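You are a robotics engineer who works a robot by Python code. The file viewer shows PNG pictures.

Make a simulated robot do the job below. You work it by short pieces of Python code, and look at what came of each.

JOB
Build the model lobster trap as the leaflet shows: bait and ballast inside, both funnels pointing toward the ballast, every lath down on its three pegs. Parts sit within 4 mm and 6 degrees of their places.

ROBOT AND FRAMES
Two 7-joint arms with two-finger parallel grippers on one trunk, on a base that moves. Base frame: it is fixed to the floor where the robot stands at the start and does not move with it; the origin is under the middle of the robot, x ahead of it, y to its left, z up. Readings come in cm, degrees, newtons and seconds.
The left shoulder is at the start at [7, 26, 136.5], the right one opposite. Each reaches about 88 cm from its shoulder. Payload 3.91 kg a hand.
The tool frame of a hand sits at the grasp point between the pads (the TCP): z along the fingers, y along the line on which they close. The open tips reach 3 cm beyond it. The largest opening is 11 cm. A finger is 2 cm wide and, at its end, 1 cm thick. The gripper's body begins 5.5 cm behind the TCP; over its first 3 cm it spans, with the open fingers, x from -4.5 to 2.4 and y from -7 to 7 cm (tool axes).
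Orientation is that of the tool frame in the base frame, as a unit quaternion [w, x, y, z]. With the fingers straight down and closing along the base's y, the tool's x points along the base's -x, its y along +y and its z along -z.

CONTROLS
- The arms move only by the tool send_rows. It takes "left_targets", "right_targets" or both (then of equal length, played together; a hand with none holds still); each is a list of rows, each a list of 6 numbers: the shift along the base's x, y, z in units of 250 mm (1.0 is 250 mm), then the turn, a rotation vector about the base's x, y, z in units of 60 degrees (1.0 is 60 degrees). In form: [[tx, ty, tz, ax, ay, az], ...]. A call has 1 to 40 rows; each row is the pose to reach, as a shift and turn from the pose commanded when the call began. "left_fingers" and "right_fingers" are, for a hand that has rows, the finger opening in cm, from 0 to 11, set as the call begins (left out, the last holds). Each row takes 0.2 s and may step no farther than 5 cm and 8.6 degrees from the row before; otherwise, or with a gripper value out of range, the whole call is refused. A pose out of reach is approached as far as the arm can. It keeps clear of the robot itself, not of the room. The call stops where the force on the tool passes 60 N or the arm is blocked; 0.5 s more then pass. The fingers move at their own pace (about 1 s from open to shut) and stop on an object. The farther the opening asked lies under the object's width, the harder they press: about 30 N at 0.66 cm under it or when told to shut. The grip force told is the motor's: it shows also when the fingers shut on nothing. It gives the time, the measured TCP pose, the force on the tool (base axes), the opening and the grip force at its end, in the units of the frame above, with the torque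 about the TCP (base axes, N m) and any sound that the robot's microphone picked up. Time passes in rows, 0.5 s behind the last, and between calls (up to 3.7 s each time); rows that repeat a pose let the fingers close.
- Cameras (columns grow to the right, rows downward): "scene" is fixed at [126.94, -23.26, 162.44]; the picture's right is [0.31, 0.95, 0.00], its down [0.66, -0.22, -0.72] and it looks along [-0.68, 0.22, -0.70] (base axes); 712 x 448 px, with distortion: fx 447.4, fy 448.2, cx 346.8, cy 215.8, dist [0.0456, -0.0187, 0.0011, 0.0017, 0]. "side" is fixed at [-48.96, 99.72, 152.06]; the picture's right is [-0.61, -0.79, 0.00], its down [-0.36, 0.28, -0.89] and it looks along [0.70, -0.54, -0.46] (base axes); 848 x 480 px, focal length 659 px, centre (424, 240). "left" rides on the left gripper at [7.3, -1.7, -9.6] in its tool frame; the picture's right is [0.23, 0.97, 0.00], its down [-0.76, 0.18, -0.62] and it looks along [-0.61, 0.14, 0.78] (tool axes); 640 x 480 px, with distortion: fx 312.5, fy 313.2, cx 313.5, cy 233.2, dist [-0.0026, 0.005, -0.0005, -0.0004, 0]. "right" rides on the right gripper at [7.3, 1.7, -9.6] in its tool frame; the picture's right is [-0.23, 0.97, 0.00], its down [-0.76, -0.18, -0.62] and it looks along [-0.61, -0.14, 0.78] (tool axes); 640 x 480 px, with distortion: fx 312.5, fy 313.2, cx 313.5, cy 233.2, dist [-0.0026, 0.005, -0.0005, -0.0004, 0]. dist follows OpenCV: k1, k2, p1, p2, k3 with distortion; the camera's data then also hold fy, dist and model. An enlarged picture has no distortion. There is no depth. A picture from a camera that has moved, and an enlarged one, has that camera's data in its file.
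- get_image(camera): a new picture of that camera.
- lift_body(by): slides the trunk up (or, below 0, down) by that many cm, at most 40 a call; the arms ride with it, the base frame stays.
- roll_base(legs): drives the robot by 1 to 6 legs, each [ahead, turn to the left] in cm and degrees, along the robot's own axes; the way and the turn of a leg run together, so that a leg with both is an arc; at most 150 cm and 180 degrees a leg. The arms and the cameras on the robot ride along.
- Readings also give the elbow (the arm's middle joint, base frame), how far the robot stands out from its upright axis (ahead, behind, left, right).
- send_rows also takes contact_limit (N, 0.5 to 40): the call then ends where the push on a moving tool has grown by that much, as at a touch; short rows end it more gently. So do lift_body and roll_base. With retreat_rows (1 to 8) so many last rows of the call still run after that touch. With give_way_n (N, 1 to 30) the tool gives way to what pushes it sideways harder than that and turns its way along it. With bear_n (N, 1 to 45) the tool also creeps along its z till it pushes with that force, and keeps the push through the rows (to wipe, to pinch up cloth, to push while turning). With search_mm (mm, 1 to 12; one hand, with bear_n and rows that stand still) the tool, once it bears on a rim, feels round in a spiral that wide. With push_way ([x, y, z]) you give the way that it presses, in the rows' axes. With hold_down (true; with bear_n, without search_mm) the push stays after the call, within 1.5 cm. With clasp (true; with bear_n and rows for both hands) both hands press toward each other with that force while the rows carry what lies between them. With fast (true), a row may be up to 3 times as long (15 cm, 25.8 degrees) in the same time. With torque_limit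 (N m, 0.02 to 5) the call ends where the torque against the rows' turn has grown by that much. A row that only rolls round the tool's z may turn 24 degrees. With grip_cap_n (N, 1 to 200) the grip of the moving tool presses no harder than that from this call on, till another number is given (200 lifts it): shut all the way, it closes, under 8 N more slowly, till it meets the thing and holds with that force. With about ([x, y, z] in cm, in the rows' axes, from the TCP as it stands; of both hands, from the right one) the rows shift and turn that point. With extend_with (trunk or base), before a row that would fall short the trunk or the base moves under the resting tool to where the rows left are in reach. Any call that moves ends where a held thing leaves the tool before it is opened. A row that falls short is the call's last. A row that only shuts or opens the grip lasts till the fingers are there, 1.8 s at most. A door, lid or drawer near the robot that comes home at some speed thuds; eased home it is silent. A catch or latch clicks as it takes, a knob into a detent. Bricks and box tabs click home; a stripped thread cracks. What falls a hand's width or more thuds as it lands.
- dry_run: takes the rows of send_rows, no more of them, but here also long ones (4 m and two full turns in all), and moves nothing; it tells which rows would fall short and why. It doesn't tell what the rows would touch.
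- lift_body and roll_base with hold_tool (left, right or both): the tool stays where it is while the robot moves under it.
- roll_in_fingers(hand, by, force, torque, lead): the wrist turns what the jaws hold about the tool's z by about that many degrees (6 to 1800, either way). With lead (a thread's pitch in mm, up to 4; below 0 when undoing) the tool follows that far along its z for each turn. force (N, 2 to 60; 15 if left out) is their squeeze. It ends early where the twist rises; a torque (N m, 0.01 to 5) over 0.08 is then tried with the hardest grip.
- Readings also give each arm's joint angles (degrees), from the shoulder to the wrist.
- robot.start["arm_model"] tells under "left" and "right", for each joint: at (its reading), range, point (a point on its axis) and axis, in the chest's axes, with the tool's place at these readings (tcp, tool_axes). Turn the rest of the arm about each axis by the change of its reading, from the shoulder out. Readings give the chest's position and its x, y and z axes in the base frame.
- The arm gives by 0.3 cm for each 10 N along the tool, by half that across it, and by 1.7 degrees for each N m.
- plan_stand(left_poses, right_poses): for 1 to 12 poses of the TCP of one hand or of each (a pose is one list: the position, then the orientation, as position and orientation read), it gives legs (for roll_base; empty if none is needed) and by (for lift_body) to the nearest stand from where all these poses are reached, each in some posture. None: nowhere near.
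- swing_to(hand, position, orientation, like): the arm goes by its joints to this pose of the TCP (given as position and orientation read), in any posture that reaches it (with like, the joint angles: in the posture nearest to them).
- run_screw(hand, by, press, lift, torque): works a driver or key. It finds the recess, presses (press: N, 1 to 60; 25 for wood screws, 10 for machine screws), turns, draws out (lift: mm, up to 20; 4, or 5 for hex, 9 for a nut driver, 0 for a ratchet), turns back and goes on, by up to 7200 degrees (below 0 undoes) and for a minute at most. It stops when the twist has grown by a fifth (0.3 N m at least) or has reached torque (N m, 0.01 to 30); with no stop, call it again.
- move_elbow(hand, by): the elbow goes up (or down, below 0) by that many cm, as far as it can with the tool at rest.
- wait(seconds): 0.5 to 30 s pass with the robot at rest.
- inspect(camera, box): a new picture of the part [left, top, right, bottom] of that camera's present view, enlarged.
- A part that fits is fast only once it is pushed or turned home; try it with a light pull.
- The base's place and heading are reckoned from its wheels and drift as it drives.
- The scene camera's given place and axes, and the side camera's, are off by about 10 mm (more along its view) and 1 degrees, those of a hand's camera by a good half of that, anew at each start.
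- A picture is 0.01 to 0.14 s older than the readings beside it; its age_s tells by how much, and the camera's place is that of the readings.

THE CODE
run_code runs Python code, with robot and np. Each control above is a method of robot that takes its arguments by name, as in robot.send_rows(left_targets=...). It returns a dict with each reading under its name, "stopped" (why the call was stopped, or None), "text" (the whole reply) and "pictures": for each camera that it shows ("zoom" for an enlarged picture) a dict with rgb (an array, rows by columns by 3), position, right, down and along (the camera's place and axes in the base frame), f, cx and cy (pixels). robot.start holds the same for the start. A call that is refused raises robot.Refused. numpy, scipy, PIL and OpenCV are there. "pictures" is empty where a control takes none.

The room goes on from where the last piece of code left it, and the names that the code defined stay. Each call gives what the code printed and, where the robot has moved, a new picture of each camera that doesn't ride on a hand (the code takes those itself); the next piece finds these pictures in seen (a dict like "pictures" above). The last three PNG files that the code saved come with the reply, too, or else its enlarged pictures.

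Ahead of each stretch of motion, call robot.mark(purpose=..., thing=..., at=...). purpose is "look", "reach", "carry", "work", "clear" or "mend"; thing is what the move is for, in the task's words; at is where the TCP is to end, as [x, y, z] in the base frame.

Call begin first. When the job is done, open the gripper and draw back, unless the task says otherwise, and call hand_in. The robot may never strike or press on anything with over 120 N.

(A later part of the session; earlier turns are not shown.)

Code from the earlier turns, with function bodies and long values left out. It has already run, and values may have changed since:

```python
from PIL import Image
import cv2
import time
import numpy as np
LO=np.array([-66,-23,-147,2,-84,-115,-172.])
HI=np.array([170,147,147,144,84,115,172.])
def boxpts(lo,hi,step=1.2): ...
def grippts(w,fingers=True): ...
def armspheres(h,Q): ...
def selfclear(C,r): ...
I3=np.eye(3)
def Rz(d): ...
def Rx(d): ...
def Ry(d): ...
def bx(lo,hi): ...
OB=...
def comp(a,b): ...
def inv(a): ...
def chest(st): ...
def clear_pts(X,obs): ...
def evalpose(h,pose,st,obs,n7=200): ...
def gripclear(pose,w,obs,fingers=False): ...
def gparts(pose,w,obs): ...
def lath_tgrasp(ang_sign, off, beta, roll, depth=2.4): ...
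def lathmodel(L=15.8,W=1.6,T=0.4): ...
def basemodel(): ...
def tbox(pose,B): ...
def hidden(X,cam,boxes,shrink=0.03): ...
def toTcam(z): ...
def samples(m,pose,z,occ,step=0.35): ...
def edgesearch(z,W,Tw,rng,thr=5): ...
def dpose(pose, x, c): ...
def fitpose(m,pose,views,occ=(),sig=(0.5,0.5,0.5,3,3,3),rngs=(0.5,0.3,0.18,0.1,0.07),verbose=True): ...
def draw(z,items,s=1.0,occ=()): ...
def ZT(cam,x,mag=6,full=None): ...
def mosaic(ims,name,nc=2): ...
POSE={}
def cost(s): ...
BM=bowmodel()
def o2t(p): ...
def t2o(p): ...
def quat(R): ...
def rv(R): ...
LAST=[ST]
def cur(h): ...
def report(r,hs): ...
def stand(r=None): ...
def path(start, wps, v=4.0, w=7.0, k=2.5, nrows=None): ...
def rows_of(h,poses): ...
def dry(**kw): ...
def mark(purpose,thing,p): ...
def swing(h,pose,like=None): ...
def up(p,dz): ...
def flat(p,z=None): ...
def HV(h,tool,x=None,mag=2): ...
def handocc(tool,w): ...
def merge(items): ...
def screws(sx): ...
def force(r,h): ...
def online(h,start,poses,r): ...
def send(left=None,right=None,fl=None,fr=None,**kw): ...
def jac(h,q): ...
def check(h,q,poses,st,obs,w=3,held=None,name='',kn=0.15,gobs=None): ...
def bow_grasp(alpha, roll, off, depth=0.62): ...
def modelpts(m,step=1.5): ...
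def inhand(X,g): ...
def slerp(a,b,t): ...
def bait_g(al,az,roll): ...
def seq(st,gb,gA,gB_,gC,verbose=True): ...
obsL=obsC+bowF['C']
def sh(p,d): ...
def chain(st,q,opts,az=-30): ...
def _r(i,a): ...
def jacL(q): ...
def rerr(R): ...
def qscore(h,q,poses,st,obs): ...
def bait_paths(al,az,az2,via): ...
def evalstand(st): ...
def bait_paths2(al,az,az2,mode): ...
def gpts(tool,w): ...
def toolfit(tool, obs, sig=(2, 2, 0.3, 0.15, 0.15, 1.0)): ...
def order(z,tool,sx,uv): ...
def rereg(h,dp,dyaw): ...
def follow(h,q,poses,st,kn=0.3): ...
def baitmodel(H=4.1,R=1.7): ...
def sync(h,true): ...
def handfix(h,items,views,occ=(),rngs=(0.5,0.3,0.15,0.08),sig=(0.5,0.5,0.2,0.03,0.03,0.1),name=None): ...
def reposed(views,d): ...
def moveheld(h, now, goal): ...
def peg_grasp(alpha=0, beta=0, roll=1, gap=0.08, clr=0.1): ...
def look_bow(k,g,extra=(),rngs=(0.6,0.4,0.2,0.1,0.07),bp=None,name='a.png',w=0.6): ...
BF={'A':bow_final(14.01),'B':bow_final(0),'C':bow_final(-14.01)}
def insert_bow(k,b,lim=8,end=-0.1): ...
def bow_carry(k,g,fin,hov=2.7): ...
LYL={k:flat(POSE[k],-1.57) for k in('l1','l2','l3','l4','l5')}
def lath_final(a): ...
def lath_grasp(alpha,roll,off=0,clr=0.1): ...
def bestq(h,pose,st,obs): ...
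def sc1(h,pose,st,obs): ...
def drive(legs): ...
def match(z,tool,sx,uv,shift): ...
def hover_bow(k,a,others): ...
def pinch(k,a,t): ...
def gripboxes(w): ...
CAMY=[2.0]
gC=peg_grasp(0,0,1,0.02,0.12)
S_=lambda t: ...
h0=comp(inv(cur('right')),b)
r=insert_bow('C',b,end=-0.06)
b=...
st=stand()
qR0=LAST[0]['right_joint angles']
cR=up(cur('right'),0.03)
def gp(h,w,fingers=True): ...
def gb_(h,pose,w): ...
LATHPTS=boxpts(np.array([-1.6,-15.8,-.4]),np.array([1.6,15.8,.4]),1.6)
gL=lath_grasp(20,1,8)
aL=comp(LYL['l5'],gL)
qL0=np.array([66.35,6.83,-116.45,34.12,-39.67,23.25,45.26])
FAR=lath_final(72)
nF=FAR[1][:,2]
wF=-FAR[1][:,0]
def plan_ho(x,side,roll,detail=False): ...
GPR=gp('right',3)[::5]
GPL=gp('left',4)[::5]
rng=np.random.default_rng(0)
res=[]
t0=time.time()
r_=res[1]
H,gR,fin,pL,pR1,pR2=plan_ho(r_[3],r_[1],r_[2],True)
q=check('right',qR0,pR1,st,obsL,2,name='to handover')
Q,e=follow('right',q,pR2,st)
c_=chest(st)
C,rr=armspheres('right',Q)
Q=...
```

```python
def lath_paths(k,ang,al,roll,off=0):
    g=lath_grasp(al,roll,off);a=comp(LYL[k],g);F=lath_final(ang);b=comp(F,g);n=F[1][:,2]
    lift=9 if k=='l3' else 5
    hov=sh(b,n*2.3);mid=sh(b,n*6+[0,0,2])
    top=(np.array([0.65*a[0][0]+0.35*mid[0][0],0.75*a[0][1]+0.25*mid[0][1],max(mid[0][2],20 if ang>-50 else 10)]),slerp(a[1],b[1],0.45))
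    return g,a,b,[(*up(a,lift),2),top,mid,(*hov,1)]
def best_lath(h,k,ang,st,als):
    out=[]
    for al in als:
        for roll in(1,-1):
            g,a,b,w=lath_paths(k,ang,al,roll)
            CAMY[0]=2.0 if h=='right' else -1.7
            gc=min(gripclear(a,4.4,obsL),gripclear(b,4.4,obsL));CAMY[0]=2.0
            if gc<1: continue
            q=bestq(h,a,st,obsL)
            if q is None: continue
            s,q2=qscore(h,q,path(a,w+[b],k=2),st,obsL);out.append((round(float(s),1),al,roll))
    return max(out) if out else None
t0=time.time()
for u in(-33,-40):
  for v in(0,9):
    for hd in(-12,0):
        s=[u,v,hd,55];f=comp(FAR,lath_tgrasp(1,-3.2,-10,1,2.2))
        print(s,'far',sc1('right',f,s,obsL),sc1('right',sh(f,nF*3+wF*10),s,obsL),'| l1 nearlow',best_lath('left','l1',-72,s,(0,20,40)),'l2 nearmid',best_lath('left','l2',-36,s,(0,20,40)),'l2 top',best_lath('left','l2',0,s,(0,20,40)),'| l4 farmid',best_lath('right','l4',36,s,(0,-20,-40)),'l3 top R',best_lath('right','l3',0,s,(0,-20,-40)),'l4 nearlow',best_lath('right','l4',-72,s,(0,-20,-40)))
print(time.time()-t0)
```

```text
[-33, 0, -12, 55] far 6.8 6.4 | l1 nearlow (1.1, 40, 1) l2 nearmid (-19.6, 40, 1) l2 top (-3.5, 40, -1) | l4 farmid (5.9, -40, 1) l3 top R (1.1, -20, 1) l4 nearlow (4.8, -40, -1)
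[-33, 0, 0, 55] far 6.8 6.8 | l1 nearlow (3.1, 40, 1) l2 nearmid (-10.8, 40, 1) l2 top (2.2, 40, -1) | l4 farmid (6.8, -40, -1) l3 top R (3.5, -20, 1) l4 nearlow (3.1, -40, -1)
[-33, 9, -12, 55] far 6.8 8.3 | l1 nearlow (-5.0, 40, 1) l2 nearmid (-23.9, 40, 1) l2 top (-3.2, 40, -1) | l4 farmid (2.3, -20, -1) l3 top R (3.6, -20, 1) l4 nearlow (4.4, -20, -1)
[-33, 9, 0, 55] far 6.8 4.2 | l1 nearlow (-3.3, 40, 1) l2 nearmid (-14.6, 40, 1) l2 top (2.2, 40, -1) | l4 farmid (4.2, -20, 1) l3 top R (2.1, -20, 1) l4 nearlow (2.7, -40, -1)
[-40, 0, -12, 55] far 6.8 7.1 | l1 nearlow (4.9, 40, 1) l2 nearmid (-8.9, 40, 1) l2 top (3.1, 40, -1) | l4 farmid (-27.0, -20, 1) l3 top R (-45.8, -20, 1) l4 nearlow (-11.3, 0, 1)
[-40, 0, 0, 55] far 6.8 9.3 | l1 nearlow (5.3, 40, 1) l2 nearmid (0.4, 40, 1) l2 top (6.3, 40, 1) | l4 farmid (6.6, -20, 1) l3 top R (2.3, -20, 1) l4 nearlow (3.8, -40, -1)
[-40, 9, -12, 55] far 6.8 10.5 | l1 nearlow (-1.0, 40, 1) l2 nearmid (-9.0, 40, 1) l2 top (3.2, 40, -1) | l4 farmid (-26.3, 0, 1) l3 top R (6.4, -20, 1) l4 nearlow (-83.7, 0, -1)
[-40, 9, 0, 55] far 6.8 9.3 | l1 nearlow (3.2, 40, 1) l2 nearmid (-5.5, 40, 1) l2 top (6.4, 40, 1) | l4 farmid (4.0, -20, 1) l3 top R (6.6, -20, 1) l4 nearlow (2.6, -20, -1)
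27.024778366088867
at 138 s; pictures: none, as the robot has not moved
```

```python
import inspect as _i
names=['cur','stand','path','send','dry','swing','drive','mark','sync','rereg','up','sh','comp','inv','moveheld','force','report','check','follow','qscore','bestq','sc1','evalpose','jpath','chest','gripclear','gparts','gp','gb_','clear_pts','inhand','lath_grasp','lath_tgrasp','lath_paths','best_lath','lath_final','plan_ho','ZT','HV','fitpose','handfix','reposed','handocc','tbox','merge','draw','overlay','gpts','toolfit','match','mosaic']
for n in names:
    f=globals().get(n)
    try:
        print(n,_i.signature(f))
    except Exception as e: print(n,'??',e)
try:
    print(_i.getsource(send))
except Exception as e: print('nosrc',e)
print(cur('right'),cur('left'),stand())
print(LAST[0]['text'] if 'text' in LAST[0] else LAST[0].keys())
```

```text
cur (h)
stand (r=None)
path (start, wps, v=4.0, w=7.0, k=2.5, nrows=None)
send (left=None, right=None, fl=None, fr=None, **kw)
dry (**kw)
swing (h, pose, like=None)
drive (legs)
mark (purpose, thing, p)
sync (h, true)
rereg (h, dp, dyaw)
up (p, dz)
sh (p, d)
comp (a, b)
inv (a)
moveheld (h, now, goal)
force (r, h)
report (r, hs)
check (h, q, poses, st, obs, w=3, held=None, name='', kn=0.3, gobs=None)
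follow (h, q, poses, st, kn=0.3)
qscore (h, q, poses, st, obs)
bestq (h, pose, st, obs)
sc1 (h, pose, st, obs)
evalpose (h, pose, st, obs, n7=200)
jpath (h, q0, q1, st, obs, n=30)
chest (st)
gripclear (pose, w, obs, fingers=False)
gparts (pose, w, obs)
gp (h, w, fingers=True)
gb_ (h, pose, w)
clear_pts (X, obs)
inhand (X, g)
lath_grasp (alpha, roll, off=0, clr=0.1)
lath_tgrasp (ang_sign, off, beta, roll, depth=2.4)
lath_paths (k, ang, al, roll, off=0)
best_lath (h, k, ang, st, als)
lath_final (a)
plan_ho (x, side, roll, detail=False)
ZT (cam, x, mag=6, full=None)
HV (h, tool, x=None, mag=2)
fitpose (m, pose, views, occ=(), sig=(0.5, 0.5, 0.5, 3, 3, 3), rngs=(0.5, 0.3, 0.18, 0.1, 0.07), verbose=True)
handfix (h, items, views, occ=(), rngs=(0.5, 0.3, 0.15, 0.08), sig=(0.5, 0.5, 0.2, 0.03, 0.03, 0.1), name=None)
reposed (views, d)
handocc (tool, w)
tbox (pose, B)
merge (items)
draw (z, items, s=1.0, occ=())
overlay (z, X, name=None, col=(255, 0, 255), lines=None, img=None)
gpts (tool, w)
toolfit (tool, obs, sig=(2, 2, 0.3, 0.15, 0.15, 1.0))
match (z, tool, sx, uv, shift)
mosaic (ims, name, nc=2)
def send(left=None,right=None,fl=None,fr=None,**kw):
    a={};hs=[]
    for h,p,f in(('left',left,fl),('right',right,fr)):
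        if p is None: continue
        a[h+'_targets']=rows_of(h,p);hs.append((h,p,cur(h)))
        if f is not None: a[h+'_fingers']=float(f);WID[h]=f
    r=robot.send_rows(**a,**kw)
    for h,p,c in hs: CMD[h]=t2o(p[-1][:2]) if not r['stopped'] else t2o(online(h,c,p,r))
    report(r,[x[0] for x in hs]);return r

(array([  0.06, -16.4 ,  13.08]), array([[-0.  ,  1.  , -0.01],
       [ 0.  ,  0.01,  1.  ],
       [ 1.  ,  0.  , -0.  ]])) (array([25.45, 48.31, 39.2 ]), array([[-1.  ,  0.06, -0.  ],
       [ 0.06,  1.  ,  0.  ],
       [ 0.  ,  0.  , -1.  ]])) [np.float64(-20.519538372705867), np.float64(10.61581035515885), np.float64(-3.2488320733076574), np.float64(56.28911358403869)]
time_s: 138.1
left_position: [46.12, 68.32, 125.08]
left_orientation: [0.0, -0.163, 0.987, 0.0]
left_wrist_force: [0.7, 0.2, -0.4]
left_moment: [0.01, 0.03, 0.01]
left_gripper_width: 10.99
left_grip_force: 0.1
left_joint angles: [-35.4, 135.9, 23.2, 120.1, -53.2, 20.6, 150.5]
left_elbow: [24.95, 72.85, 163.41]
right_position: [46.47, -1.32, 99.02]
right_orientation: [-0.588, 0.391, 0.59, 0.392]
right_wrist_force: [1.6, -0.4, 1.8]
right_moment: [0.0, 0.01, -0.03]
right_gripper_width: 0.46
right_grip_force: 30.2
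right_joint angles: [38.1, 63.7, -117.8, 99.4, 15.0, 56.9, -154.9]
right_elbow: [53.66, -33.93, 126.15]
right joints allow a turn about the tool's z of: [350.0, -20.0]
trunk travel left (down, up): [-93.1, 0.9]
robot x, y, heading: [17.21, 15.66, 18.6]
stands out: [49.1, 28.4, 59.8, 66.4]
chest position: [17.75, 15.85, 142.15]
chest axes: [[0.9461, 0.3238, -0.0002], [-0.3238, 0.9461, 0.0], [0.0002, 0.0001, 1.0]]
at 138 s; pictures: none, as the robot has not moved
```

```python
print(OB)
a=robot.get_image(camera='scene')['pictures']['scene'];b=robot.get_image(camera='side')['pictures']['side']
Image.fromarray(cv2.resize(a['rgb'],None,fx=1.6,fy=1.6,interpolation=cv2.INTER_CUBIC)).save('a.png');Image.fromarray(cv2.resize(b['rgb'],None,fx=1.4,fy=1.4,interpolation=cv2.INTER_CUBIC)).save('b.png')
```

```text
{'table': (array([19.3 , 13.55, -7.  ]), array([[1., 0., 0.],
       [0., 1., 0.],
       [0., 0., 1.]]), array([32.5 , 74.85,  5.  ])), 'far': (array([85.9 , 25.  , -6.25]), array([[1., 0., 0.],
       [0., 1., 0.],
       [0., 0., 1.]]), array([ 34.1 , 125.  ,   5.75])), 'leaf': (array([26.45, -6.4 , 11.25]), array([[ 0.87,  0.  ,  0.49],
       [ 0.  ,  1.  ,  0.  ],
       [-0.49,  0.  ,  0.87]]), array([ 0.3, 21. , 15.3])), 'rib1': (array([ 33.6 , -19.05,   8.  ]), array([[1., 0., 0.],
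       [0., 1., 0.],
       [0., 0., 1.]]), array([ 3.6 ,  0.25, 10.  ])), 'rib2': (array([33.6 ,  6.25,  8.  ]), array([[1., 0., 0.],
       [0., 1., 0.],
       [0., 0., 1.]]), array([ 3.6 ,  0.25, 10.  ])), 'base': (array([ 0.,  0., -1.]), array([[1., 0., 0.],
       [0., 1., 0.],
       [0., 0., 1.]]), array([11. , 16.5,  1. ]))}
at 138 s; pictures: a.png, b.png
```

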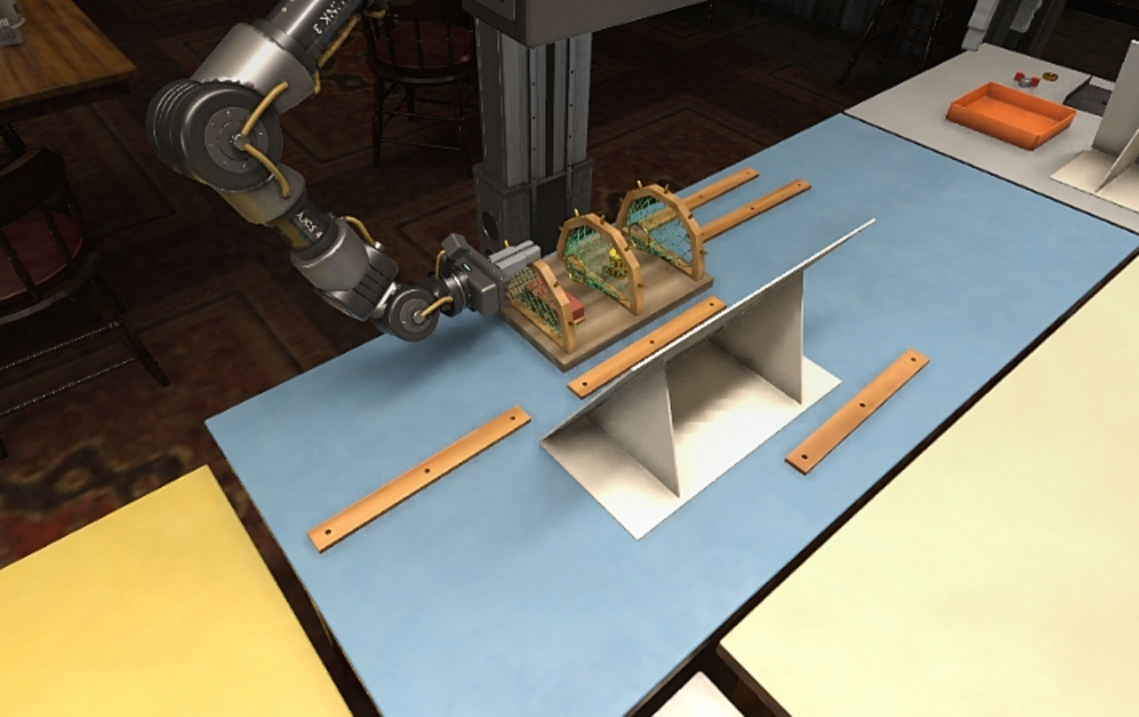

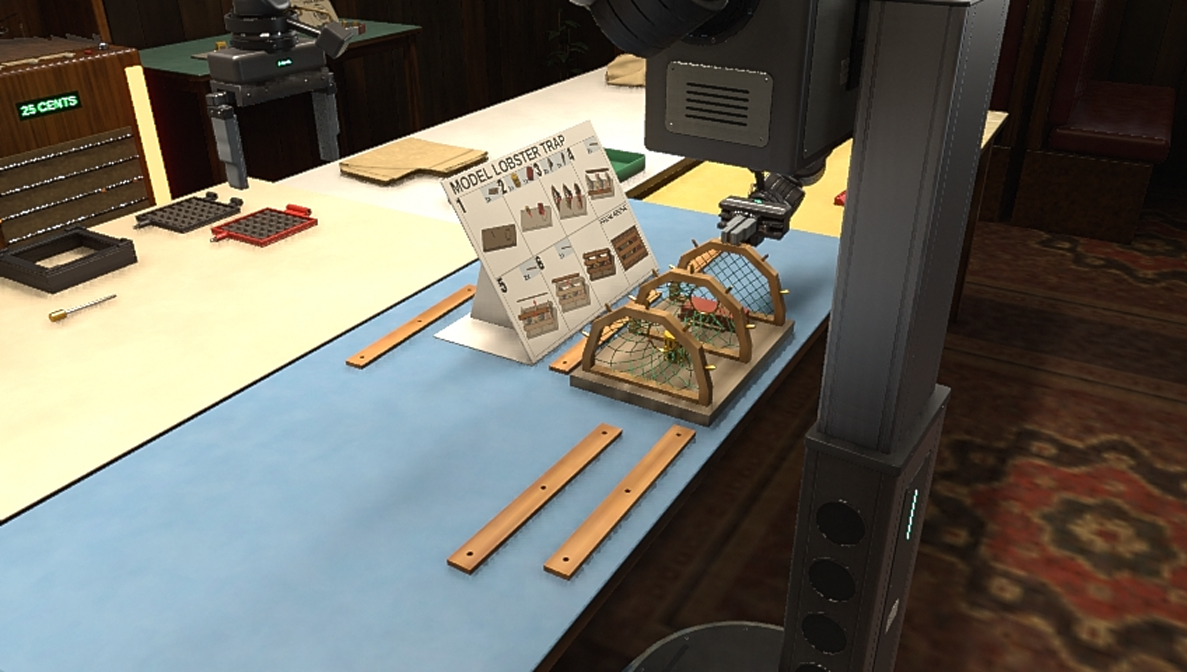

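```python
HL=np.array([1.6,15.8,0.4])
def lbox(p): return (p[0],p[1],HL)
MNT={a:lbox(lath_final(a)) for a in(72,-72,36,-36,0)}
print([ (np.round(b[0],1).tolist(),np.round(b[2],1).tolist()) for b in obsL[:12]])
print([ (np.round(b[0],1).tolist(),np.round(b[2],1).tolist()) for b in obsL[-6:]])
def gcl(h,pose,w,obs):
    CAMY[0]=2.0 if h=='right' else -1.7;r=gparts(pose,w,obs);CAMY[0]=2.0;return r
print('l3 pick')
for al in(-40,-30,-20,-10,0,10,20):
  for roll in(1,-1):
    for off in(0,):
        a=comp(LYL['l3'],lath_grasp(al,roll,off))
        print(al,roll,off,gcl('right',a,4.4,obsL),gcl('right',a,4.4,obsL+[MNT[72]]),gcl('right',a,4.4,obsL+[MNT[72],MNT[36]]))
print('far-low width grip, left')
for al in(30,40,45):
  for roll in(1,-1):
    for off in(0,4,7,10,12):
        g=lath_grasp(al,roll,off);a=comp(LYL['l2'],g);b=comp(lath_final(72),g);bh=sh(b,lath_final(72)[1][:,2]*2)
        print(al,roll,off,gcl('left',a,4.4,obsL),gcl('left',b,4.4,obsL),gcl('left',bh,4.4,obsL),[sc1('left',bh,s,obsL) for s in([-20.6,10.6,-3,56],[-30,10,0,55],[-20.6,25,-20,50],[-20.6,0,0,45])])
```

```text
[([19.3, 13.6, -7.0], [32.5, 74.8, 5.0]), ([85.9, 25.0, -6.2], [34.1, 125.0, 5.8]), ([26.4, -6.4, 11.2], [0.3, 21.0, 15.3]), ([33.6, -19.0, 8.0], [3.6, 0.2, 10.0]), ([33.6, 6.2, 8.0], [3.6, 0.2, 10.0]), ([0.0, 0.0, -1.0], [11.0, 16.5, 1.0]), ([0.0, 4.5, 2.1], [1.7, 1.7, 2.1]), ([0.0, 4.5, 2.8], [0.3, 0.3, 2.8]), ([0.0, -9.6, 1.2], [5.0, 2.3, 1.2]), ([-8.4, 14.0, 5.2], [3.0, 0.7, 0.7]), ([-9.7, 14.0, 5.6], [0.3, 0.8, 0.3]), ([-5.2, 14.0, 9.6], [3.0, 0.7, 0.7])]
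[([6.0, -14.0, 10.8], [0.3, 0.8, 0.3]), ([8.4, -14.0, 5.2], [3.0, 0.7, 0.7]), ([9.7, -14.0, 5.6], [0.3, 0.8, 0.3]), ([0.0, -14.0, 0.4], [10.0, 0.4, 0.7]), ([-9.3, -14.0, 1.2], [0.7, 1.2, 0.7]), ([9.3, -14.0, 1.2], [0.7, 1.2, 0.7])]
l3 pick
-40 1 0 [1.0, 2.5, 6.2] [-0.4, 2.5, 6.2] [-0.4, 2.5, 6.2]
-40 -1 0 [1.0, 4.9, 0.8] [-0.4, 3.3, 0.8] [-0.4, 3.3, 0.8]
-30 1 0 [1.5, 3.3, 6.3] [-0.4, 2.7, 6.3] [-0.4, 2.7, 6.3]
-30 -1 0 [1.5, 3.8, 0.6] [-0.4, 3.4, 0.6] [-0.4, 3.4, 0.6]
-20 1 0 [2.0, 4.7, 6.2] [-0.4, 2.8, 6.2] [-0.4, 2.8, 6.2]
-20 -1 0 [2.0, 3.1, 0.7] [-0.4, 3.1, 0.7] [-0.4, 3.1, 0.7]
-10 1 0 [0.8, 5.3, 6.0] [-0.4, 3.1, 6.0] [-0.4, 3.1, 6.0]
-10 -1 0 [0.8, 2.7, 1.8] [-0.4, 2.7, 1.8] [-0.4, 2.7, 1.8]
0 1 0 [0.5, 4.8, 5.5] [-0.3, 3.3, 5.5] [-0.3, 3.3, 5.5]
0 -1 0 [0.5, 2.5, 3.4] [-0.3, 2.5, 2.9] [-0.3, 2.5, 2.9]
10 1 0 [0.4, 3.7, 4.8] [-0.4, 3.4, 4.8] [-0.4, 3.4, 4.8]
10 -1 0 [0.4, 2.8, 5.4] [-0.4, 2.8, 3.7] [-0.4, 2.8, 3.6]
20 1 0 [0.4, 2.9, 3.8] [-0.4, 2.9, 3.8] [-0.4, 2.9, 3.8]
20 -1 0 [0.4, 3.6, 4.8] [-0.4, 2.6, 4.2] [-0.4, 2.6, 3.7]
far-low width grip, left
30 1 0 [6.8, 9.2, 5.5] [-0.3, 0.4, 4.0] [-0.2, -0.3, 2.9] [-4.5, -9, -4.5, -4.5]
30 1 4 [6.8, 9.2, 5.5] [-0.3, 0.4, 4.7] [-0.2, -0.3, 3.5] [-4.5, -9, -4.5, -4.5]
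30 1 7 [6.8, 9.2, 5.5] [-0.3, 0.4, 6.5] [-0.2, -0.3, 5.6] [-2.8, -9, -2.8, -2.8]
30 1 10 [6.8, 9.2, 5.5] [-0.3, 0.4, 8.8] [-0.2, -0.3, 7.9] [0.2, -9, 0.2, 0.2]
30 1 12 [6.8, 9.2, 5.5] [0.7, 0.6, 8.8] [0.1, -0.0, 9.4] [2.2, -9, 2.2, 2.2]
30 -1 0 [6.8, 5.7, 13.3] [-0.3, 2.7, -0.3] [-0.2, 1.4, -0.3] [-4.5, -9, -4.5, -4.5]
30 -1 4 [6.8, 5.7, 13.3] [-0.3, 2.7, -0.3] [-0.2, 1.4, -0.3] [-4.5, -9, -4.5, -4.5]
30 -1 7 [6.8, 5.7, 13.3] [-0.3, 3.1, -0.3] [-0.2, 2.0, -0.3] [-2.8, -9, -2.8, -2.8]
30 -1 10 [6.8, 5.7, 13.3] [-0.3, 5.2, -0.3] [-0.2, 4.3, -0.3] [0.2, -9, 0.2, 0.2]
30 -1 12 [6.8, 5.7, 13.3] [0.7, 6.6, -0.3] [0.1, 5.8, -0.3] [2.2, -9, 2.2, 2.2]
40 1 0 [5.7, 8.8, 3.1] [-0.2, 0.8, 1.7] [-0.3, -0.1, 3.6] [-4.4, -9, -4.4, -4.4]
40 1 4 [5.7, 8.8, 3.1] [-0.2, 0.8, 4.2] [-0.3, -0.1, 5.7] [-2.9, -9, -2.9, -2.9]
40 1 7 [5.7, 8.8, 3.1] [-0.2, 0.8, 6.2] [-0.3, -0.1, 7.5] [-0.1, -0.1, -0.1, -0.1]
40 1 10 [5.7, 8.8, 3.1] [0.8, 1.2, 8.1] [-0.1, 0.2, 8.7] [2.8, 2.8, 2.8, 2.8]
40 1 12 [5.7, 8.8, 3.1] [2.1, 2.5, 8.1] [1.1, 1.4, 8.7] [4.8, 4.8, 4.8, 4.8]
40 -1 0 [5.7, 4.4, 13.1] [-0.2, 3.8, -0.3] [-0.3, 2.4, -0.3] [-4.4, -9, -4.4, -4.4]
40 -1 4 [5.7, 4.4, 13.1] [-0.2, 3.0, -0.3] [-0.3, 2.5, -0.3] [-2.9, -9, -2.9, -2.9]
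40 -1 7 [5.7, 4.4, 13.1] [-0.2, 3.3, -0.3] [-0.3, 3.9, -0.3] [-0.1, -0.1, -0.1, -0.1]
40 -1 10 [5.7, 4.4, 13.1] [0.8, 5.2, -0.3] [-0.1, 5.8, -0.2] [2.8, 2.8, 2.8, 2.8]
40 -1 12 [5.7, 4.4, 13.1] [2.1, 6.5, -0.3] [1.1, 7.1, -0.2] [4.8, 4.8, 4.8, 4.8]
45 1 0 [5.2, 8.5, 1.8] [-0.2, 1.1, 0.9] [-0.3, -0.2, 2.4] [-4.0, -9, -4.0, -4.0]
45 1 4 [5.2, 8.5, 1.8] [-0.2, 1.1, 3.6] [-0.3, -0.2, 5.1] [-1.6, -1.6, -1.6, -1.6]
45 1 7 [5.2, 8.5, 1.8] [-0.0, 1.1, 5.8] [-0.2, -0.2, 7.2] [1.1, 1.1, 1.1, 1.1]
45 1 10 [5.2, 8.5, 1.8] [1.6, 2.1, 7.7] [0.5, 1.0, 8.3] [4.1, 4.1, 4.1, 4.1]
45 1 12 [5.2, 8.5, 1.8] [2.6, 3.2, 7.7] [1.8, 2.1, 8.3] [6.0, 6.0, 6.0, 6.0]
45 -1 0 [5.2, 3.7, 12.9] [-0.2, 4.4, -0.3] [-0.3, 3.1, -0.3] [-4.0, -9, -4.0, -4.0]
45 -1 4 [5.2, 3.7, 12.9] [-0.2, 2.2, -0.3] [-0.3, 3.2, -0.3] [-1.6, -1.6, -1.6, -1.6]
45 -1 7 [5.2, 3.7, 12.9] [-0.0, 2.9, -0.3] [-0.2, 4.6, -0.3] [1.1, 1.1, 1.1, 1.1]
45 -1 10 [5.2, 3.7, 12.9] [1.6, 5.0, -0.3] [0.5, 6.4, -0.3] [4.1, 4.1, 4.1, 4.1]
45 -1 12 [5.2, 3.7, 12.9] [2.6, 6.5, -0.3] [1.8, 7.3, -0.2] [6.0, 6.0, 6.0, 6.0]
at 138 s; pictures: none, as the robot has not moved
```

```python
import time
t0=time.time()
S0=stand()
print('near-low by right, place pose')
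for al,roll in((-20,1),(-30,1),(-40,1),(-20,-1),(-30,-1),(-40,-1),(0,1),(0,-1)):
    g=lath_grasp(al,roll,0);b=comp(lath_final(-72),g);bh=sh(b,lath_final(-72)[1][:,2]*2.5)
    print(al,roll,gcl('right',b,4.4,obsL),[[sc1('right',bh,[u,v,0,z],obsL) for v in(0,10,20)] for u,z in((-40,55),(-50,55),(-50,45))])
print('l5 pick left, present stand')
for al in(0,20,30,40):
  for roll in(1,-1):
    print(al,roll,[(gcl('left',comp(LYL['l5'],lath_grasp(al,roll,off)),4.4,obsL),sc1('left',comp(LYL['l5'],lath_grasp(al,roll,off)),S0,obsL)) for off in(0,3,8)])
print('far-low thickness, left, present stand')
for off,beta in((3.2,10),(3.2,20),(-3.2,10),(4,30),(-3.2,-10)):
  for roll in(1,-1):
    b=comp(lath_final(72),lath_tgrasp(1,off,beta,roll,2.2));print(off,beta,roll,gcl('left',b,2.0,obsL),sc1('left',b,S0,obsL),sc1('left',b,[-40,5,0,55],obsL))
print(time.time()-t0)
```

```text
near-low by right, place pose
-20 1 [6.5, 7.7, 11.6] [[1.5, 6.6, 9.9], [6.0, 10.5, 11.1], [5.0, 4.8, -9]]
-30 1 [5.7, 6.7, 11.8] [[4.6, 10.5, 10.5], [8.3, 11.9, 11.8], [7.0, 5.0, 4.9]]
-40 1 [4.8, 5.5, 11.9] [[9.2, 10.9, 11.4], [10.2, 11.5, 11.5], [7.0, 5.6, 6.3]]
-20 -1 [6.5, 7.8, 6.3] [[1.5, 6.6, 9.9], [6.0, 10.5, 11.1], [5.0, 4.8, -9]]
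-30 -1 [5.7, 7.9, 4.0] [[4.5, 10.5, 10.5], [8.3, 11.9, 11.9], [7.0, 5.0, 4.9]]
-40 -1 [4.8, 8.0, 1.7] [[9.2, 10.9, 11.4], [10.2, 11.5, 11.5], [7.0, 5.6, 6.3]]
0 1 [7.1, 7.4, 10.7] [[-0.9, 0.3, 5.7], [0.6, 4.7, 8.5], [-0.3, 2.8, -9]]
0 -1 [7.1, 7.4, 10.7] [[-1.0, 0.3, 5.7], [0.6, 4.8, 8.6], [-0.4, 2.6, -9]]
l5 pick left, present stand
0 1 [([3.2, 3.9, 9.8], -9), ([6.2, 5.5, 11.0], 0.3), ([7.9, 8.6, 11.5], 5.5)]
0 -1 [([3.2, 8.6, 5.4], -9), ([6.2, 8.6, 5.4], 0.3), ([7.9, 8.6, 6.5], 5.5)]
20 1 [([6.2, 5.7, 7.8], 4.5), ([7.2, 8.2, 7.8], 5.3), ([7.3, 9.3, 7.8], 7.9)]
20 -1 [([6.2, 6.9, 5.4], 4.5), ([7.2, 6.9, 6.2], 5.3), ([7.3, 6.9, 9.7], 7.9)]
30 1 [([6.4, 7.0, 5.5], 5.3), ([6.5, 9.2, 5.5], 6.9), ([6.6, 9.2, 5.5], 8.4)]
30 -1 [([6.4, 5.7, 6.0], 5.3), ([6.5, 5.7, 7.8], 6.9), ([6.6, 5.7, 11.5], 8.4)]
40 1 [([5.6, 8.5, 3.1], 4.7), ([5.7, 8.8, 3.1], 6.2), ([5.7, 8.8, 3.1], 7.4)]
40 -1 [([5.6, 4.4, 7.5], 4.6), ([5.7, 4.4, 9.9], 6.2), ([5.7, 4.4, 13.0], 7.4)]
far-low thickness, left, present stand
3.2 10 1 [1.6, 1.9, 1.0] 3.0 6.8
3.2 10 -1 [1.6, 4.3, 5.0] 3.0 6.8
3.2 20 1 [2.0, 2.4, -0.1] 5.5 5.5
3.2 20 -1 [2.0, 2.7, 5.6] 5.5 5.5
-3.2 10 1 [-0.2, 3.8, 3.9] 1.3 5.0
-3.2 10 -1 [-0.2, 0.8, 6.1] 1.2 5.0
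4 30 1 [0.9, 4.2, -0.2] 3.6 3.6
4 30 -1 [0.9, 0.5, 6.7] 3.6 3.6
-3.2 -10 1 [1.6, 4.3, 2.8] -2.1 1.5
-3.2 -10 -1 [1.6, 1.9, 2.5] -2.1 1.5
1.0595674514770508
at 138 s; pictures: none, as the robot has not moved
```

```python
t0=time.time()
gT=lath_tgrasp(1,3.2,20,-1,2.2)
def key(h,k,al,roll,off=0,hov=2.5):
    g=lath_grasp(al,roll,off)
    if isinstance(k,str): return comp(LYL[k],g)
    F=lath_final(k);return sh(comp(F,g),F[1][:,2]*hov)
K=[('left',key('left',-72,30,-1)),('left',key('left',-72,40,-1)),('left',comp(lath_final(72),gT)),('left',key('left','l1',30,-1)),('left',key('left','l2',30,-1)),('left',key('left',-36,30,-1)),('left',key('left',36,20,-1)),('left',key('left',0,20,-1)),('right',key('right','l3',-20,1,-1)),('right',key('right','l4',-20,1)),('right',key('right',36,-20,1)),('right',key('right',-36,-30,1))]
print('nl30 nl40 flow l1 l2 nmidL fmidL topL | l3 l4 fmidR nmidR')
for u in(-40,-46,-52):
  for v in(-8,0,8):
    for z in(56,50):
        print(u,v,z,[sc1(h,p,[u,v,0,z],obsL) for h,p in K])
print(time.time()-t0)
```

```text
nl30 nl40 flow l1 l2 nmidL fmidL topL | l3 l4 fmidR nmidR
-40 -8 56 [9.9, 11.5, 5.5, 4.6, 4.6, 2.7, 8.5, 8.4, 5.4, 8.2, 3.3, 7.3]
-40 -8 50 [7.0, 7.4, 5.5, 4.5, 4.0, -9, 8.9, 6.3, 6.2, 8.5, 4.4, 2.3]
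-40 0 56 [4.6, 9.2, 5.5, 6.2, 6.2, 4.4, 7.0, 10.4, 6.2, 6.3, 7.0, 4.4]
-40 0 50 [4.3, 8.6, 5.5, 6.9, 6.2, 1.4, 8.3, 8.6, 6.2, 6.6, 8.3, 1.4]
-40 8 56 [3.4, 6.2, 5.5, 7.7, 7.7, 7.3, 3.3, 8.2, 6.2, 4.7, 8.5, 2.7]
-40 8 50 [3.1, 6.0, 5.5, 9.2, 8.5, 2.3, 4.4, 8.3, 6.2, 4.6, 8.9, -9]
-46 -8 56 [11.7, 11.5, 5.5, 5.4, 5.4, -9, 1.8, 11.5, -9, 6.9, -9, 9.0]
-46 -8 50 [7.7, 8.3, 5.5, 5.4, 4.6, 1.8, 4.5, 10.4, 3.5, 7.7, 0.7, 6.7]
-46 0 56 [8.3, 10.1, 5.5, 6.9, 6.8, 5.7, 0.5, 11.7, 5.4, 1.2, 0.5, 5.7]
-46 0 50 [8.6, 9.5, 5.5, 7.7, 6.9, 3.5, 3.3, 11.5, 6.2, 5.7, 3.3, 3.5]
-46 8 56 [4.3, 6.3, 5.5, 9.1, 8.5, 9.0, -9, 8.6, 6.2, -9, 1.8, -9]
-46 8 50 [4.5, 6.7, 5.5, 10.0, 8.6, 6.7, 0.7, 8.4, 6.2, -9, 4.5, 1.8]
-52 -8 56 [11.9, 11.5, 5.5, 6.2, 5.5, 5.4, -9, 11.7, -9, -9, -9, 10.6]
-52 -8 50 [9.1, 9.7, 5.5, 6.2, 5.1, 4.6, 0.2, 10.8, -9, 4.6, -9, 9.3]
-52 0 56 [8.2, 9.9, 5.5, 7.7, 6.9, 8.7, -9, 11.2, -9, -9, -9, 8.7]
-52 0 50 [8.7, 10.8, 5.5, 8.3, 6.9, 6.5, -9, 11.2, -9, -9, -9, 6.5]
-52 8 56 [4.2, 6.1, 5.5, 9.2, 8.5, 10.6, -9, 7.9, -9, -9, -9, 5.4]
-52 8 50 [4.5, 6.7, 5.5, 10.2, 8.5, 9.3, -9, 8.1, 4.0, -9, 0.2, 4.6]
1.6289913654327393
at 138 s; pictures: none, as the robot has not moved
```

```python
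def after(st,legs):
    u,v,h,z=st
    for a,t in legs:
        tr=np.radians(t);ch=a*(np.sin(tr/2)/(tr/2) if abs(tr)>1e-6 else 1);u+=ch*np.cos(np.radians(h+t/2));v+=ch*np.sin(np.radians(h+t/2));h+=t
    return [u,v,h,z]
print('nl30 nl40 flow l1 l2 nmidL fmidL topL | l3 l4 fmidR nmidR')
for a in(-18,-21,-24,-27):
  for t in(-8,0,6,12,20):
        s=after(S0,[(a,t)]);print(a,t,np.round(s,1),[sc1(h,p,s,obsL) for h,p in K])
```

```text
nl30 nl40 flow l1 l2 nmidL fmidL topL | l3 l4 fmidR nmidR
-18 -8 [-38.4  12.9 -11.2  56.3] [1.3, 3.2, 5.5, 7.7, 8.5, 7.4, 8.0, 9.5, 6.2, -9, 5.3, -9]
-18 0 [-38.5  11.6  -3.2  56.3] [1.7, 4.2, 5.5, 8.5, 8.5, 7.6, 3.8, 7.5, 6.2, -9, 8.0, 2.5]
-18 6 [-38.5  10.7   2.8  56.3] [2.1, 4.9, 5.5, 8.5, 8.5, 7.2, 1.0, 6.3, 6.2, 4.8, 8.9, 1.8]
-18 12 [-38.5   9.8   8.8  56.3] [2.7, 5.0, 5.5, 8.5, 8.0, 6.8, -9, 5.0, 6.2, 5.4, 9.7, 1.2]
-18 20 [-38.3   8.5  16.8  56.3] [3.5, 5.2, 4.8, 8.5, 7.7, 6.3, -9, 2.9, 6.2, 6.2, 9.7, 0.6]
-21 -8 [-41.3  13.3 -11.2  56.3] [2.0, 4.4, 5.5, 8.5, 9.2, 8.1, 6.6, 9.7, 6.2, -9, 0.2, -9]
-21 0 [-41.5  11.8  -3.2  56.3] [2.5, 4.6, 5.5, 9.2, 8.6, 8.1, 2.5, 7.9, 6.2, -9, 6.5, 0.8]
-21 6 [-41.5  10.7   2.8  56.3] [2.8, 4.8, 5.5, 9.2, 8.5, 7.8, -9, 6.5, 6.2, -9, 8.0, 2.6]
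-21 12 [-41.5   9.6   8.8  56.3] [3.0, 4.9, 5.5, 8.9, 8.3, 7.4, -9, 4.9, 6.2, 5.6, 9.1, 1.9]
-21 20 [-41.3   8.2  16.8  56.3] [3.4, 4.9, 4.2, 8.5, 7.7, 6.7, -9, 2.7, 6.2, 6.7, 9.6, 1.1]
-24 -8 [-44.3  13.6 -11.2  56.3] [2.1, 4.5, 5.5, 9.2, 9.2, 8.9, 4.7, 9.8, 3.5, -9, 0.9, 1.5]
-24 0 [-44.5  12.   -3.2  56.3] [2.5, 4.6, 5.5, 9.2, 9.2, 8.7, -9, 7.9, 6.2, -9, 1.5, -9]
-24 6 [-44.5  10.7   2.8  56.3] [2.7, 4.7, 5.5, 9.2, 8.5, 8.3, -9, 6.4, 6.2, -9, 6.4, -9]
-24 12 [-44.4   9.5   8.8  56.3] [2.9, 4.7, 5.5, 9.2, 8.3, 7.8, -9, 4.7, 6.2, -9, 8.1, 2.7]
-24 20 [-44.2   7.8  16.8  56.3] [3.1, 4.6, 3.3, 8.5, 7.4, 7.1, -9, 2.4, 6.2, 6.9, 9.4, 1.7]
-27 -8 [-47.3  14.  -11.2  56.3] [2.2, 4.5, 5.5, 10.0, 9.8, 9.7, 1.5, 9.8, -9, -9, -9, 3.8]
-27 0 [-47.5  12.1  -3.2  56.3] [2.4, 4.6, 5.5, 10.0, 9.2, 9.2, -9, 7.9, 4.6, -9, 0.4, 1.5]
-27 6 [-47.5  10.7   2.8  56.3] [2.6, 4.5, 5.5, 9.8, 8.5, 8.7, -9, 6.1, 6.2, -9, 1.4, -9]
-27 12 [-47.4   9.3   8.8  56.3] [2.7, 4.4, 4.9, 9.2, 8.1, 8.2, -9, 4.3, 6.2, -9, 6.3, -9]
-27 20 [-47.2   7.5  16.8  56.3] [2.8, 4.2, 1.9, 8.5, 6.9, 7.4, -9, 1.7, 6.2, 1.0, 8.4, 2.5]
at 138 s; pictures: none, as the robot has not moved
```

```python
st=S0;FAR=lath_final(72);nF=FAR[1][:,2];wF=-FAR[1][:,0]
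gR3=lath_grasp(-20,1,-1);aR3=comp(LYL['l3'],gR3)
cR=cur('right');qRn=np.array(LAST[0]['right_joint angles'],float)
pR0=path(cR,[(*sh(cR,[0,-0.7,2.6]),0.9),(cR[0]+[3,-1.5,5.5],slerp(cR[1],aR3[1],0.2),2),(aR3[0]+[0,-1,15],slerp(cR[1],aR3[1],0.85)),(*up(aR3,3),2.5)],k=2)
LY={k:lbox(LYL[k]) for k in LYL}
qa=check('right',qRn,pR0,st,obsL,w=4.4,name='to l3')
qa=check('right',qa,path(up(aR3,3),[(*aR3,1)]),st,obsL,w=4.4,name='down')
GPR=gp('right',4.4,False);GPL=gp('left',2.5,False)
ch=chest(st);chb=(ch[0]+ch[1]@[4,0,-3.],ch[1],np.array([8.4,17.7,15.]))
def arms_gap(qL,qR):
    CL,rl=armspheres('left',qL);CR,rr=armspheres('right',qR);return (np.linalg.norm(CL[0][:,None]-CR[0][None],axis=2)-rl[:,None]-rr[None]).min()
def plan_Z(x,detail=False):
    u,v,z,psi,rho,pit=x
    H=(np.array([u,v,z]),Rz(psi)@Rx(pit)@Ry(rho));hR=comp(H,gR3);hL=comp(H,gT);fL=comp(FAR,gT)
    pR=path(aR3,[(*up(aR3,2),1),(*up(aR3,max(8,z-6)),3),hR],k=2)
    s1,q1=qscore('right',qa,pR,st,obsL)
    preL=sh(hL,-hL[1][:,2]*6);q0=bestq('left',hL,st,obsL)
    if q0 is None: return -20+s1*0.1
    s2,_=qscore('left',q0,path(hL,[preL]),st,obsL)
    pL=path(hL,[sh(fL,nF*3+wF*10),sh(fL,nF*2.5),fL],k=2);s3,q3=qscore('left',q0,pL,st,obsL)
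    s4,q4=qscore('right',q1,path(hR,[sh(hR,-hR[1][:,2]*6)]),st,obsL)
    aa=arms_gap(q0,q1)
    lc=min(clear_pts(inhand(LATHPTS,gR3)@p[1].T+p[0],obsL+[chb]).min() for p in pR[-4:])
    lc2=min(clear_pts(inhand(LATHPTS,gT)@p[1].T+p[0],obsL+[chb]).min() for p in pL[:4])
    gc=clear_pts(GPR@hR[1].T+hR[0],obsL+[chb]).min();gl=clear_pts(GPL@preL[1].T+preL[0],obsL+[chb]).min()
    n=len(pR)+len(pL);s=min(s1,s2,s3,s4,aa-1,lc,lc2,gc,gl)
    if detail: print(np.round([s1,s2,s3,s4,aa,lc,lc2,gc,gl],1),[len(pR),len(pL)],np.round(q1),np.round(q0),np.round(q3));return H,pR,pL,q0
    return min(s,5.0)-0.04*n
t0=time.time();rng=np.random.default_rng(0);res=[]
while time.time()-t0<25:
    x=np.array([rng.uniform(8,25),rng.uniform(-8,15),rng.uniform(17,32),rng.uniform(-50,10),rng.uniform(10,72),rng.uniform(-10,10)]);res.append((plan_Z(x),x))
res.sort(key=lambda r:-r[0]);print(len(res))
for s,x in res[:6]: print(round(s,2),np.round(x));plan_Z(x,True)
L=cur('left');z1=ZT('side',L[0]+L[1]@[0,5.5,1],6);z2=HV('left',L,L[0]+L[1]@[0,5.5,1],3);z3=HV('left',L,L[0]+L[1]@[0,-5.5,1],3)
mosaic([z1['rgb'],z2['rgb'],z3['rgb']],'a.png',2)
```

```text
to l3 rows 19 err 0.00 margin 16@4 j7 arm 7.7@18 self 14.2 grip 3.4@18 dq 10 end [  67   29 -120  107  -35  -22 -120]
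down rows 6 err 0.00 margin 27@5 j3 arm 6.2@5 self 13.7 grip 2.0@5 dq 1 end [  64   28 -120  102  -32  -21 -123]
299
1.75 [ 21.  -4.  27. -29.  67.   5.]
[ 4.8  6.8  3.4  6.1 20.3  5.3  5.8  3.  18. ] [21, 10] [  82.   37. -107.   87.  -49.   63.  -83.] [  95.    1. -101.  112.  -60.  -20. -103.] [  67.   -7. -125.  111.  -54.  -58.  -72.]
1.74 [ 20.   5.  32. -25.  71.  -2.]
[ 3.5  4.1  3.1  9.8 20.3  8.8  9.   6.1 20.7] [23, 11] [  83.   26. -100.   87.  -49.   63.  -66.] [  94.   20.  -93.  126.  -63.  -14. -100.] [  66.   -6. -124.  111.  -54.  -58.  -72.]
1.56 [ 21.   3.  28. -31.  65.  -5.]
[ 4.7  4.7  2.8  8.1 20.3  3.9  4.5  4.2 15.8] [21, 10] [  81.   30. -101.   91.  -47.   53.  -64.] [  84.   21.  -93.  122.  -56.  -22. -119.] [  65.   -5. -123.  111.  -55.  -58.  -73.]
1.5 [ 24.   5.  31. -30.  57.   5.]
[ 3.8  3.3  2.8 11.8 20.3  6.5  6.3  6.1 19.6] [21, 11] [  85.   30. -100.   91.  -44.   50.  -69.] [  92.   19.  -94.  126.  -63.  -27. -113.] [  66.   -7. -125.  111.  -54.  -58.  -72.]
1.4 [ 12.  -1.  23. -28.  68.   3.]
[ 6.2  2.6  3.3  5.3 20.3  7.4  5.4  4.4 12.3] [20, 10] [  74.   41. -105.  102.  -41.   50.  -75.] [  88.   -1. -104.  127.  -65.  -33.  -88.] [  66.   -7. -125.  111.  -54.  -58.  -72.]
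1.35 [ 13.  -3.  27. -34.  63.  -5.]
[ 4.8  2.6  2.7 11.3 20.3  9.2  8.6  7.2 14.4] [21, 11] [  81.   46. -105.  111.  -41.   43.  -61.] [  82.    8.  -95.  127.  -60.  -33. -106.] [  66.   -6. -124.  111.  -54.  -58.  -73.]
at 138 s; pictures: a.png
```

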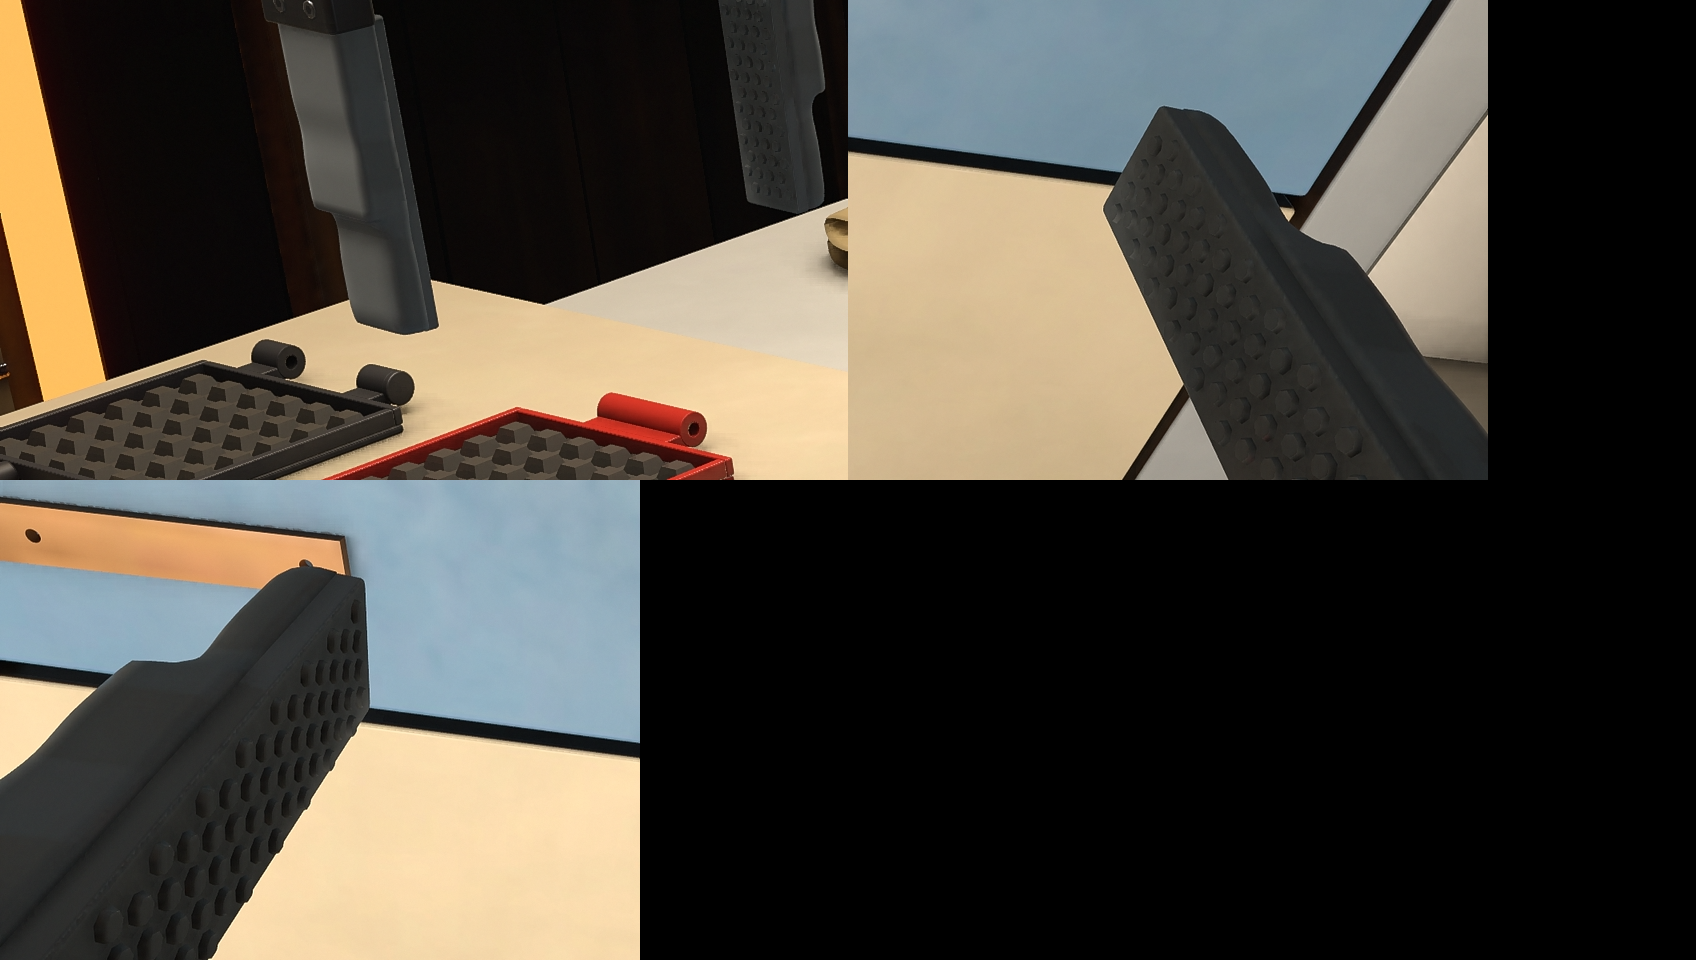

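```python
t0=time.time();best=[]
for s,x in res[:5]:
    sc=np.array([3,3,2,6,6,3.])
    for i in range(45):
        y=x+rng.normal(size=6)*sc*(1 if i<25 else 0.5);y[4]=min(y[4],72);t=plan_Z(y)
        if t>s: s,x=t,y
    best.append((s,x))
best.sort(key=lambda r:-r[0])
for s,x in best: print(round(s,2),np.round(x));plan_Z(x,True)
print(LO,HI)
K2=[('right',key('right',-72,-20,1)),('left',key('left',36,20,-1)),('left',key('left',36,10,-1)),('left',key('left','l1',20,-1)),('left',key('left','l1',30,-1)),('left',key('left',-36,20,-1)),('left',key('left',-36,30,-1)),('left',key('left','l2',20,-1)),('left',key('left',0,20,-1)),('left',key('left',0,10,-1))]
print('nlowR fmid20 fmid10 l1_20 l1_30 nmid20 nmid30 l2 top20 top10')
for a in(-18,-21,-24):
  for t in(-14,-8,-4,0):
        s=after(S0,[(a,t)]);print(a,t,np.round(s,1),[sc1(h,p,s,obsL) for h,p in K2])
print('l4 right now',sc1('right',key('right','l4',-20,1),S0,obsL))
```

```text
2.33 [ 19.   1.  29. -29.  70.  -3.]
[ 4.1  4.9  3.6  8.4 20.3  6.7  7.1  5.2 18.3] [22, 10] [  81.   33. -102.   93.  -47.   58.  -65.] [  91.   15.  -96.  123.  -57.  -18. -106.] [  66.   -6. -124.  111.  -54.  -58.  -72.]
2.17 [ 11.  -3.  22. -26.  72.   1.]
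[ 5.8  3.6  3.3  3.6 20.3  7.   4.5  4.2 11.7] [20, 9] [  73.   40. -108.   99.  -45.   55.  -79.] [  86.   -3. -103.  124.  -65.  -31.  -85.] [  66.   -6. -125.  111.  -54.  -58.  -72.]
2.15 [ 22.  11.  31. -38.  68.  -1.]
[ 3.7  5.1  3.5 10.4 20.3  7.9  7.8  6.2 20.3] [23, 12] [ 78.  26. -93.  93. -38.  45. -50.] [  94.   32.  -96.  125.  -55.   -6. -127.] [  66.   -7. -125.  111.  -54.  -58.  -72.]
2.14 [ 21.   3.  30. -40.  69.   0.]
[ 3.9  7.   3.5  9.7 20.3  4.6  4.5  6.4 18.1] [23, 11] [ 77.  39. -96. 100. -36.  47. -54.] [  94.   18.  -96.  118.  -56.   -8. -123.] [  66.   -6. -125.  111.  -54.  -58.  -72.]
1.99 [ 15.  -6.  27. -28.  72.   7.]
[ 4.9  4.4  3.3  4.9 20.3 10.2  6.7  4.2 16. ] [22, 10] [  78.   43. -107.   95.  -46.   63.  -83.] [ 94.  -7. -98. 114. -68. -18. -91.] [  66.   -6. -125.  111.  -54.  -58.  -72.]
[ -66.  -23. -147.    2.  -84. -115. -172.] [170. 147. 147. 144.  84. 115. 172.]
nlowR fmid20 fmid10 l1_20 l1_30 nmid20 nmid30 l2 top20 top10
-18 -14 [-38.2  13.8 -17.2  56.3] [11.6, 9.7, 7.8, 8.2, 6.9, 3.9, 6.8, 10.0, 10.4, 7.6]
-18 -8 [-38.4  12.9 -11.2  56.3] [10.3, 8.0, 4.6, 9.0, 7.7, 5.0, 7.4, 10.0, 9.5, 6.6]
-18 -4 [-38.4  12.3  -7.2  56.3] [9.1, 5.9, 2.6, 9.5, 7.9, 5.4, 7.6, 10.0, 8.5, 5.8]
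-18 0 [-38.5  11.6  -3.2  56.3] [7.8, 3.8, 0.6, 10.1, 8.5, 5.0, 7.6, 10.0, 7.5, 4.9]
-21 -14 [-41.1  14.3 -17.2  56.3] [11.9, 9.7, 6.3, 9.1, 8.5, 5.2, 7.6, 10.7, 10.6, 8.4]
-21 -8 [-41.3  13.3 -11.2  56.3] [11.8, 6.6, 2.8, 10.0, 8.5, 6.0, 8.1, 10.1, 9.7, 7.2]
-21 -4 [-41.4  12.5  -7.2  56.3] [10.9, 4.5, 0.1, 10.6, 8.9, 5.4, 8.4, 10.0, 8.9, 6.3]
-21 0 [-41.5  11.8  -3.2  56.3] [9.6, 2.5, -9, 10.9, 9.2, 4.9, 8.1, 10.0, 7.9, 5.3]
-24 -14 [-44.1  14.9 -17.2  56.3] [11.7, 8.1, 2.9, 10.0, 9.2, 6.4, 8.5, 10.8, 10.8, 8.5]
-24 -8 [-44.3  13.6 -11.2  56.3] [11.6, 4.7, 1.0, 11.0, 9.2, 5.9, 8.9, 10.8, 9.8, 7.2]
-24 -4 [-44.4  12.8  -7.2  56.3] [11.3, 2.2, -9, 11.5, 9.2, 5.7, 8.9, 10.2, 8.9, 6.2]
-24 0 [-44.5  12.   -3.2  56.3] [10.9, -9, -9, 11.5, 9.2, 5.1, 8.7, 10.0, 7.9, 5.2]
l4 right now 3.4
at 138 s; pictures: none, as the robot has not moved
```

```python
cR=cur('right');c1=up(cR,0.05)
hov3=up(aR3,4)
P=[c1]*3+path(c1,[(*sh(c1,[0,-0.7,2.6]),0.9),(cR[0]+[3,-1.5,6],slerp(cR[1],aR3[1],0.2),2),(aR3[0]+[0.3,-1,16],slerp(cR[1],aR3[1],0.85),3),(*up(aR3,9),2.5),(*hov3,1.3)],k=2)
qa=check('right',qRn,P,st,obsL,w=4.6,name='to l3')
print([round(float(gripclear(p,4.6,obsL,True)),1) for p in P])
r=dry(right=P)
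```

```text
to l3 rows 24 err 0.00 margin 17@7 j7 arm 8.3@23 self 14.4 grip 3.9@23 dq 10 end [  68   29 -119  109  -36  -22 -118]
[0.1, 0.1, 0.1, 0.4, 1.0, 1.8, 2.1, 2.4, 3.2, 3.5, 3.9, 4.8, 5.8, 6.9, 7.0, 6.4, 5.7, 4.4, 3.0, 2.2, 2.0, 2.4, 2.2, 2.1]
dry: every row is in reach
at 138 s; pictures: scene, side
```

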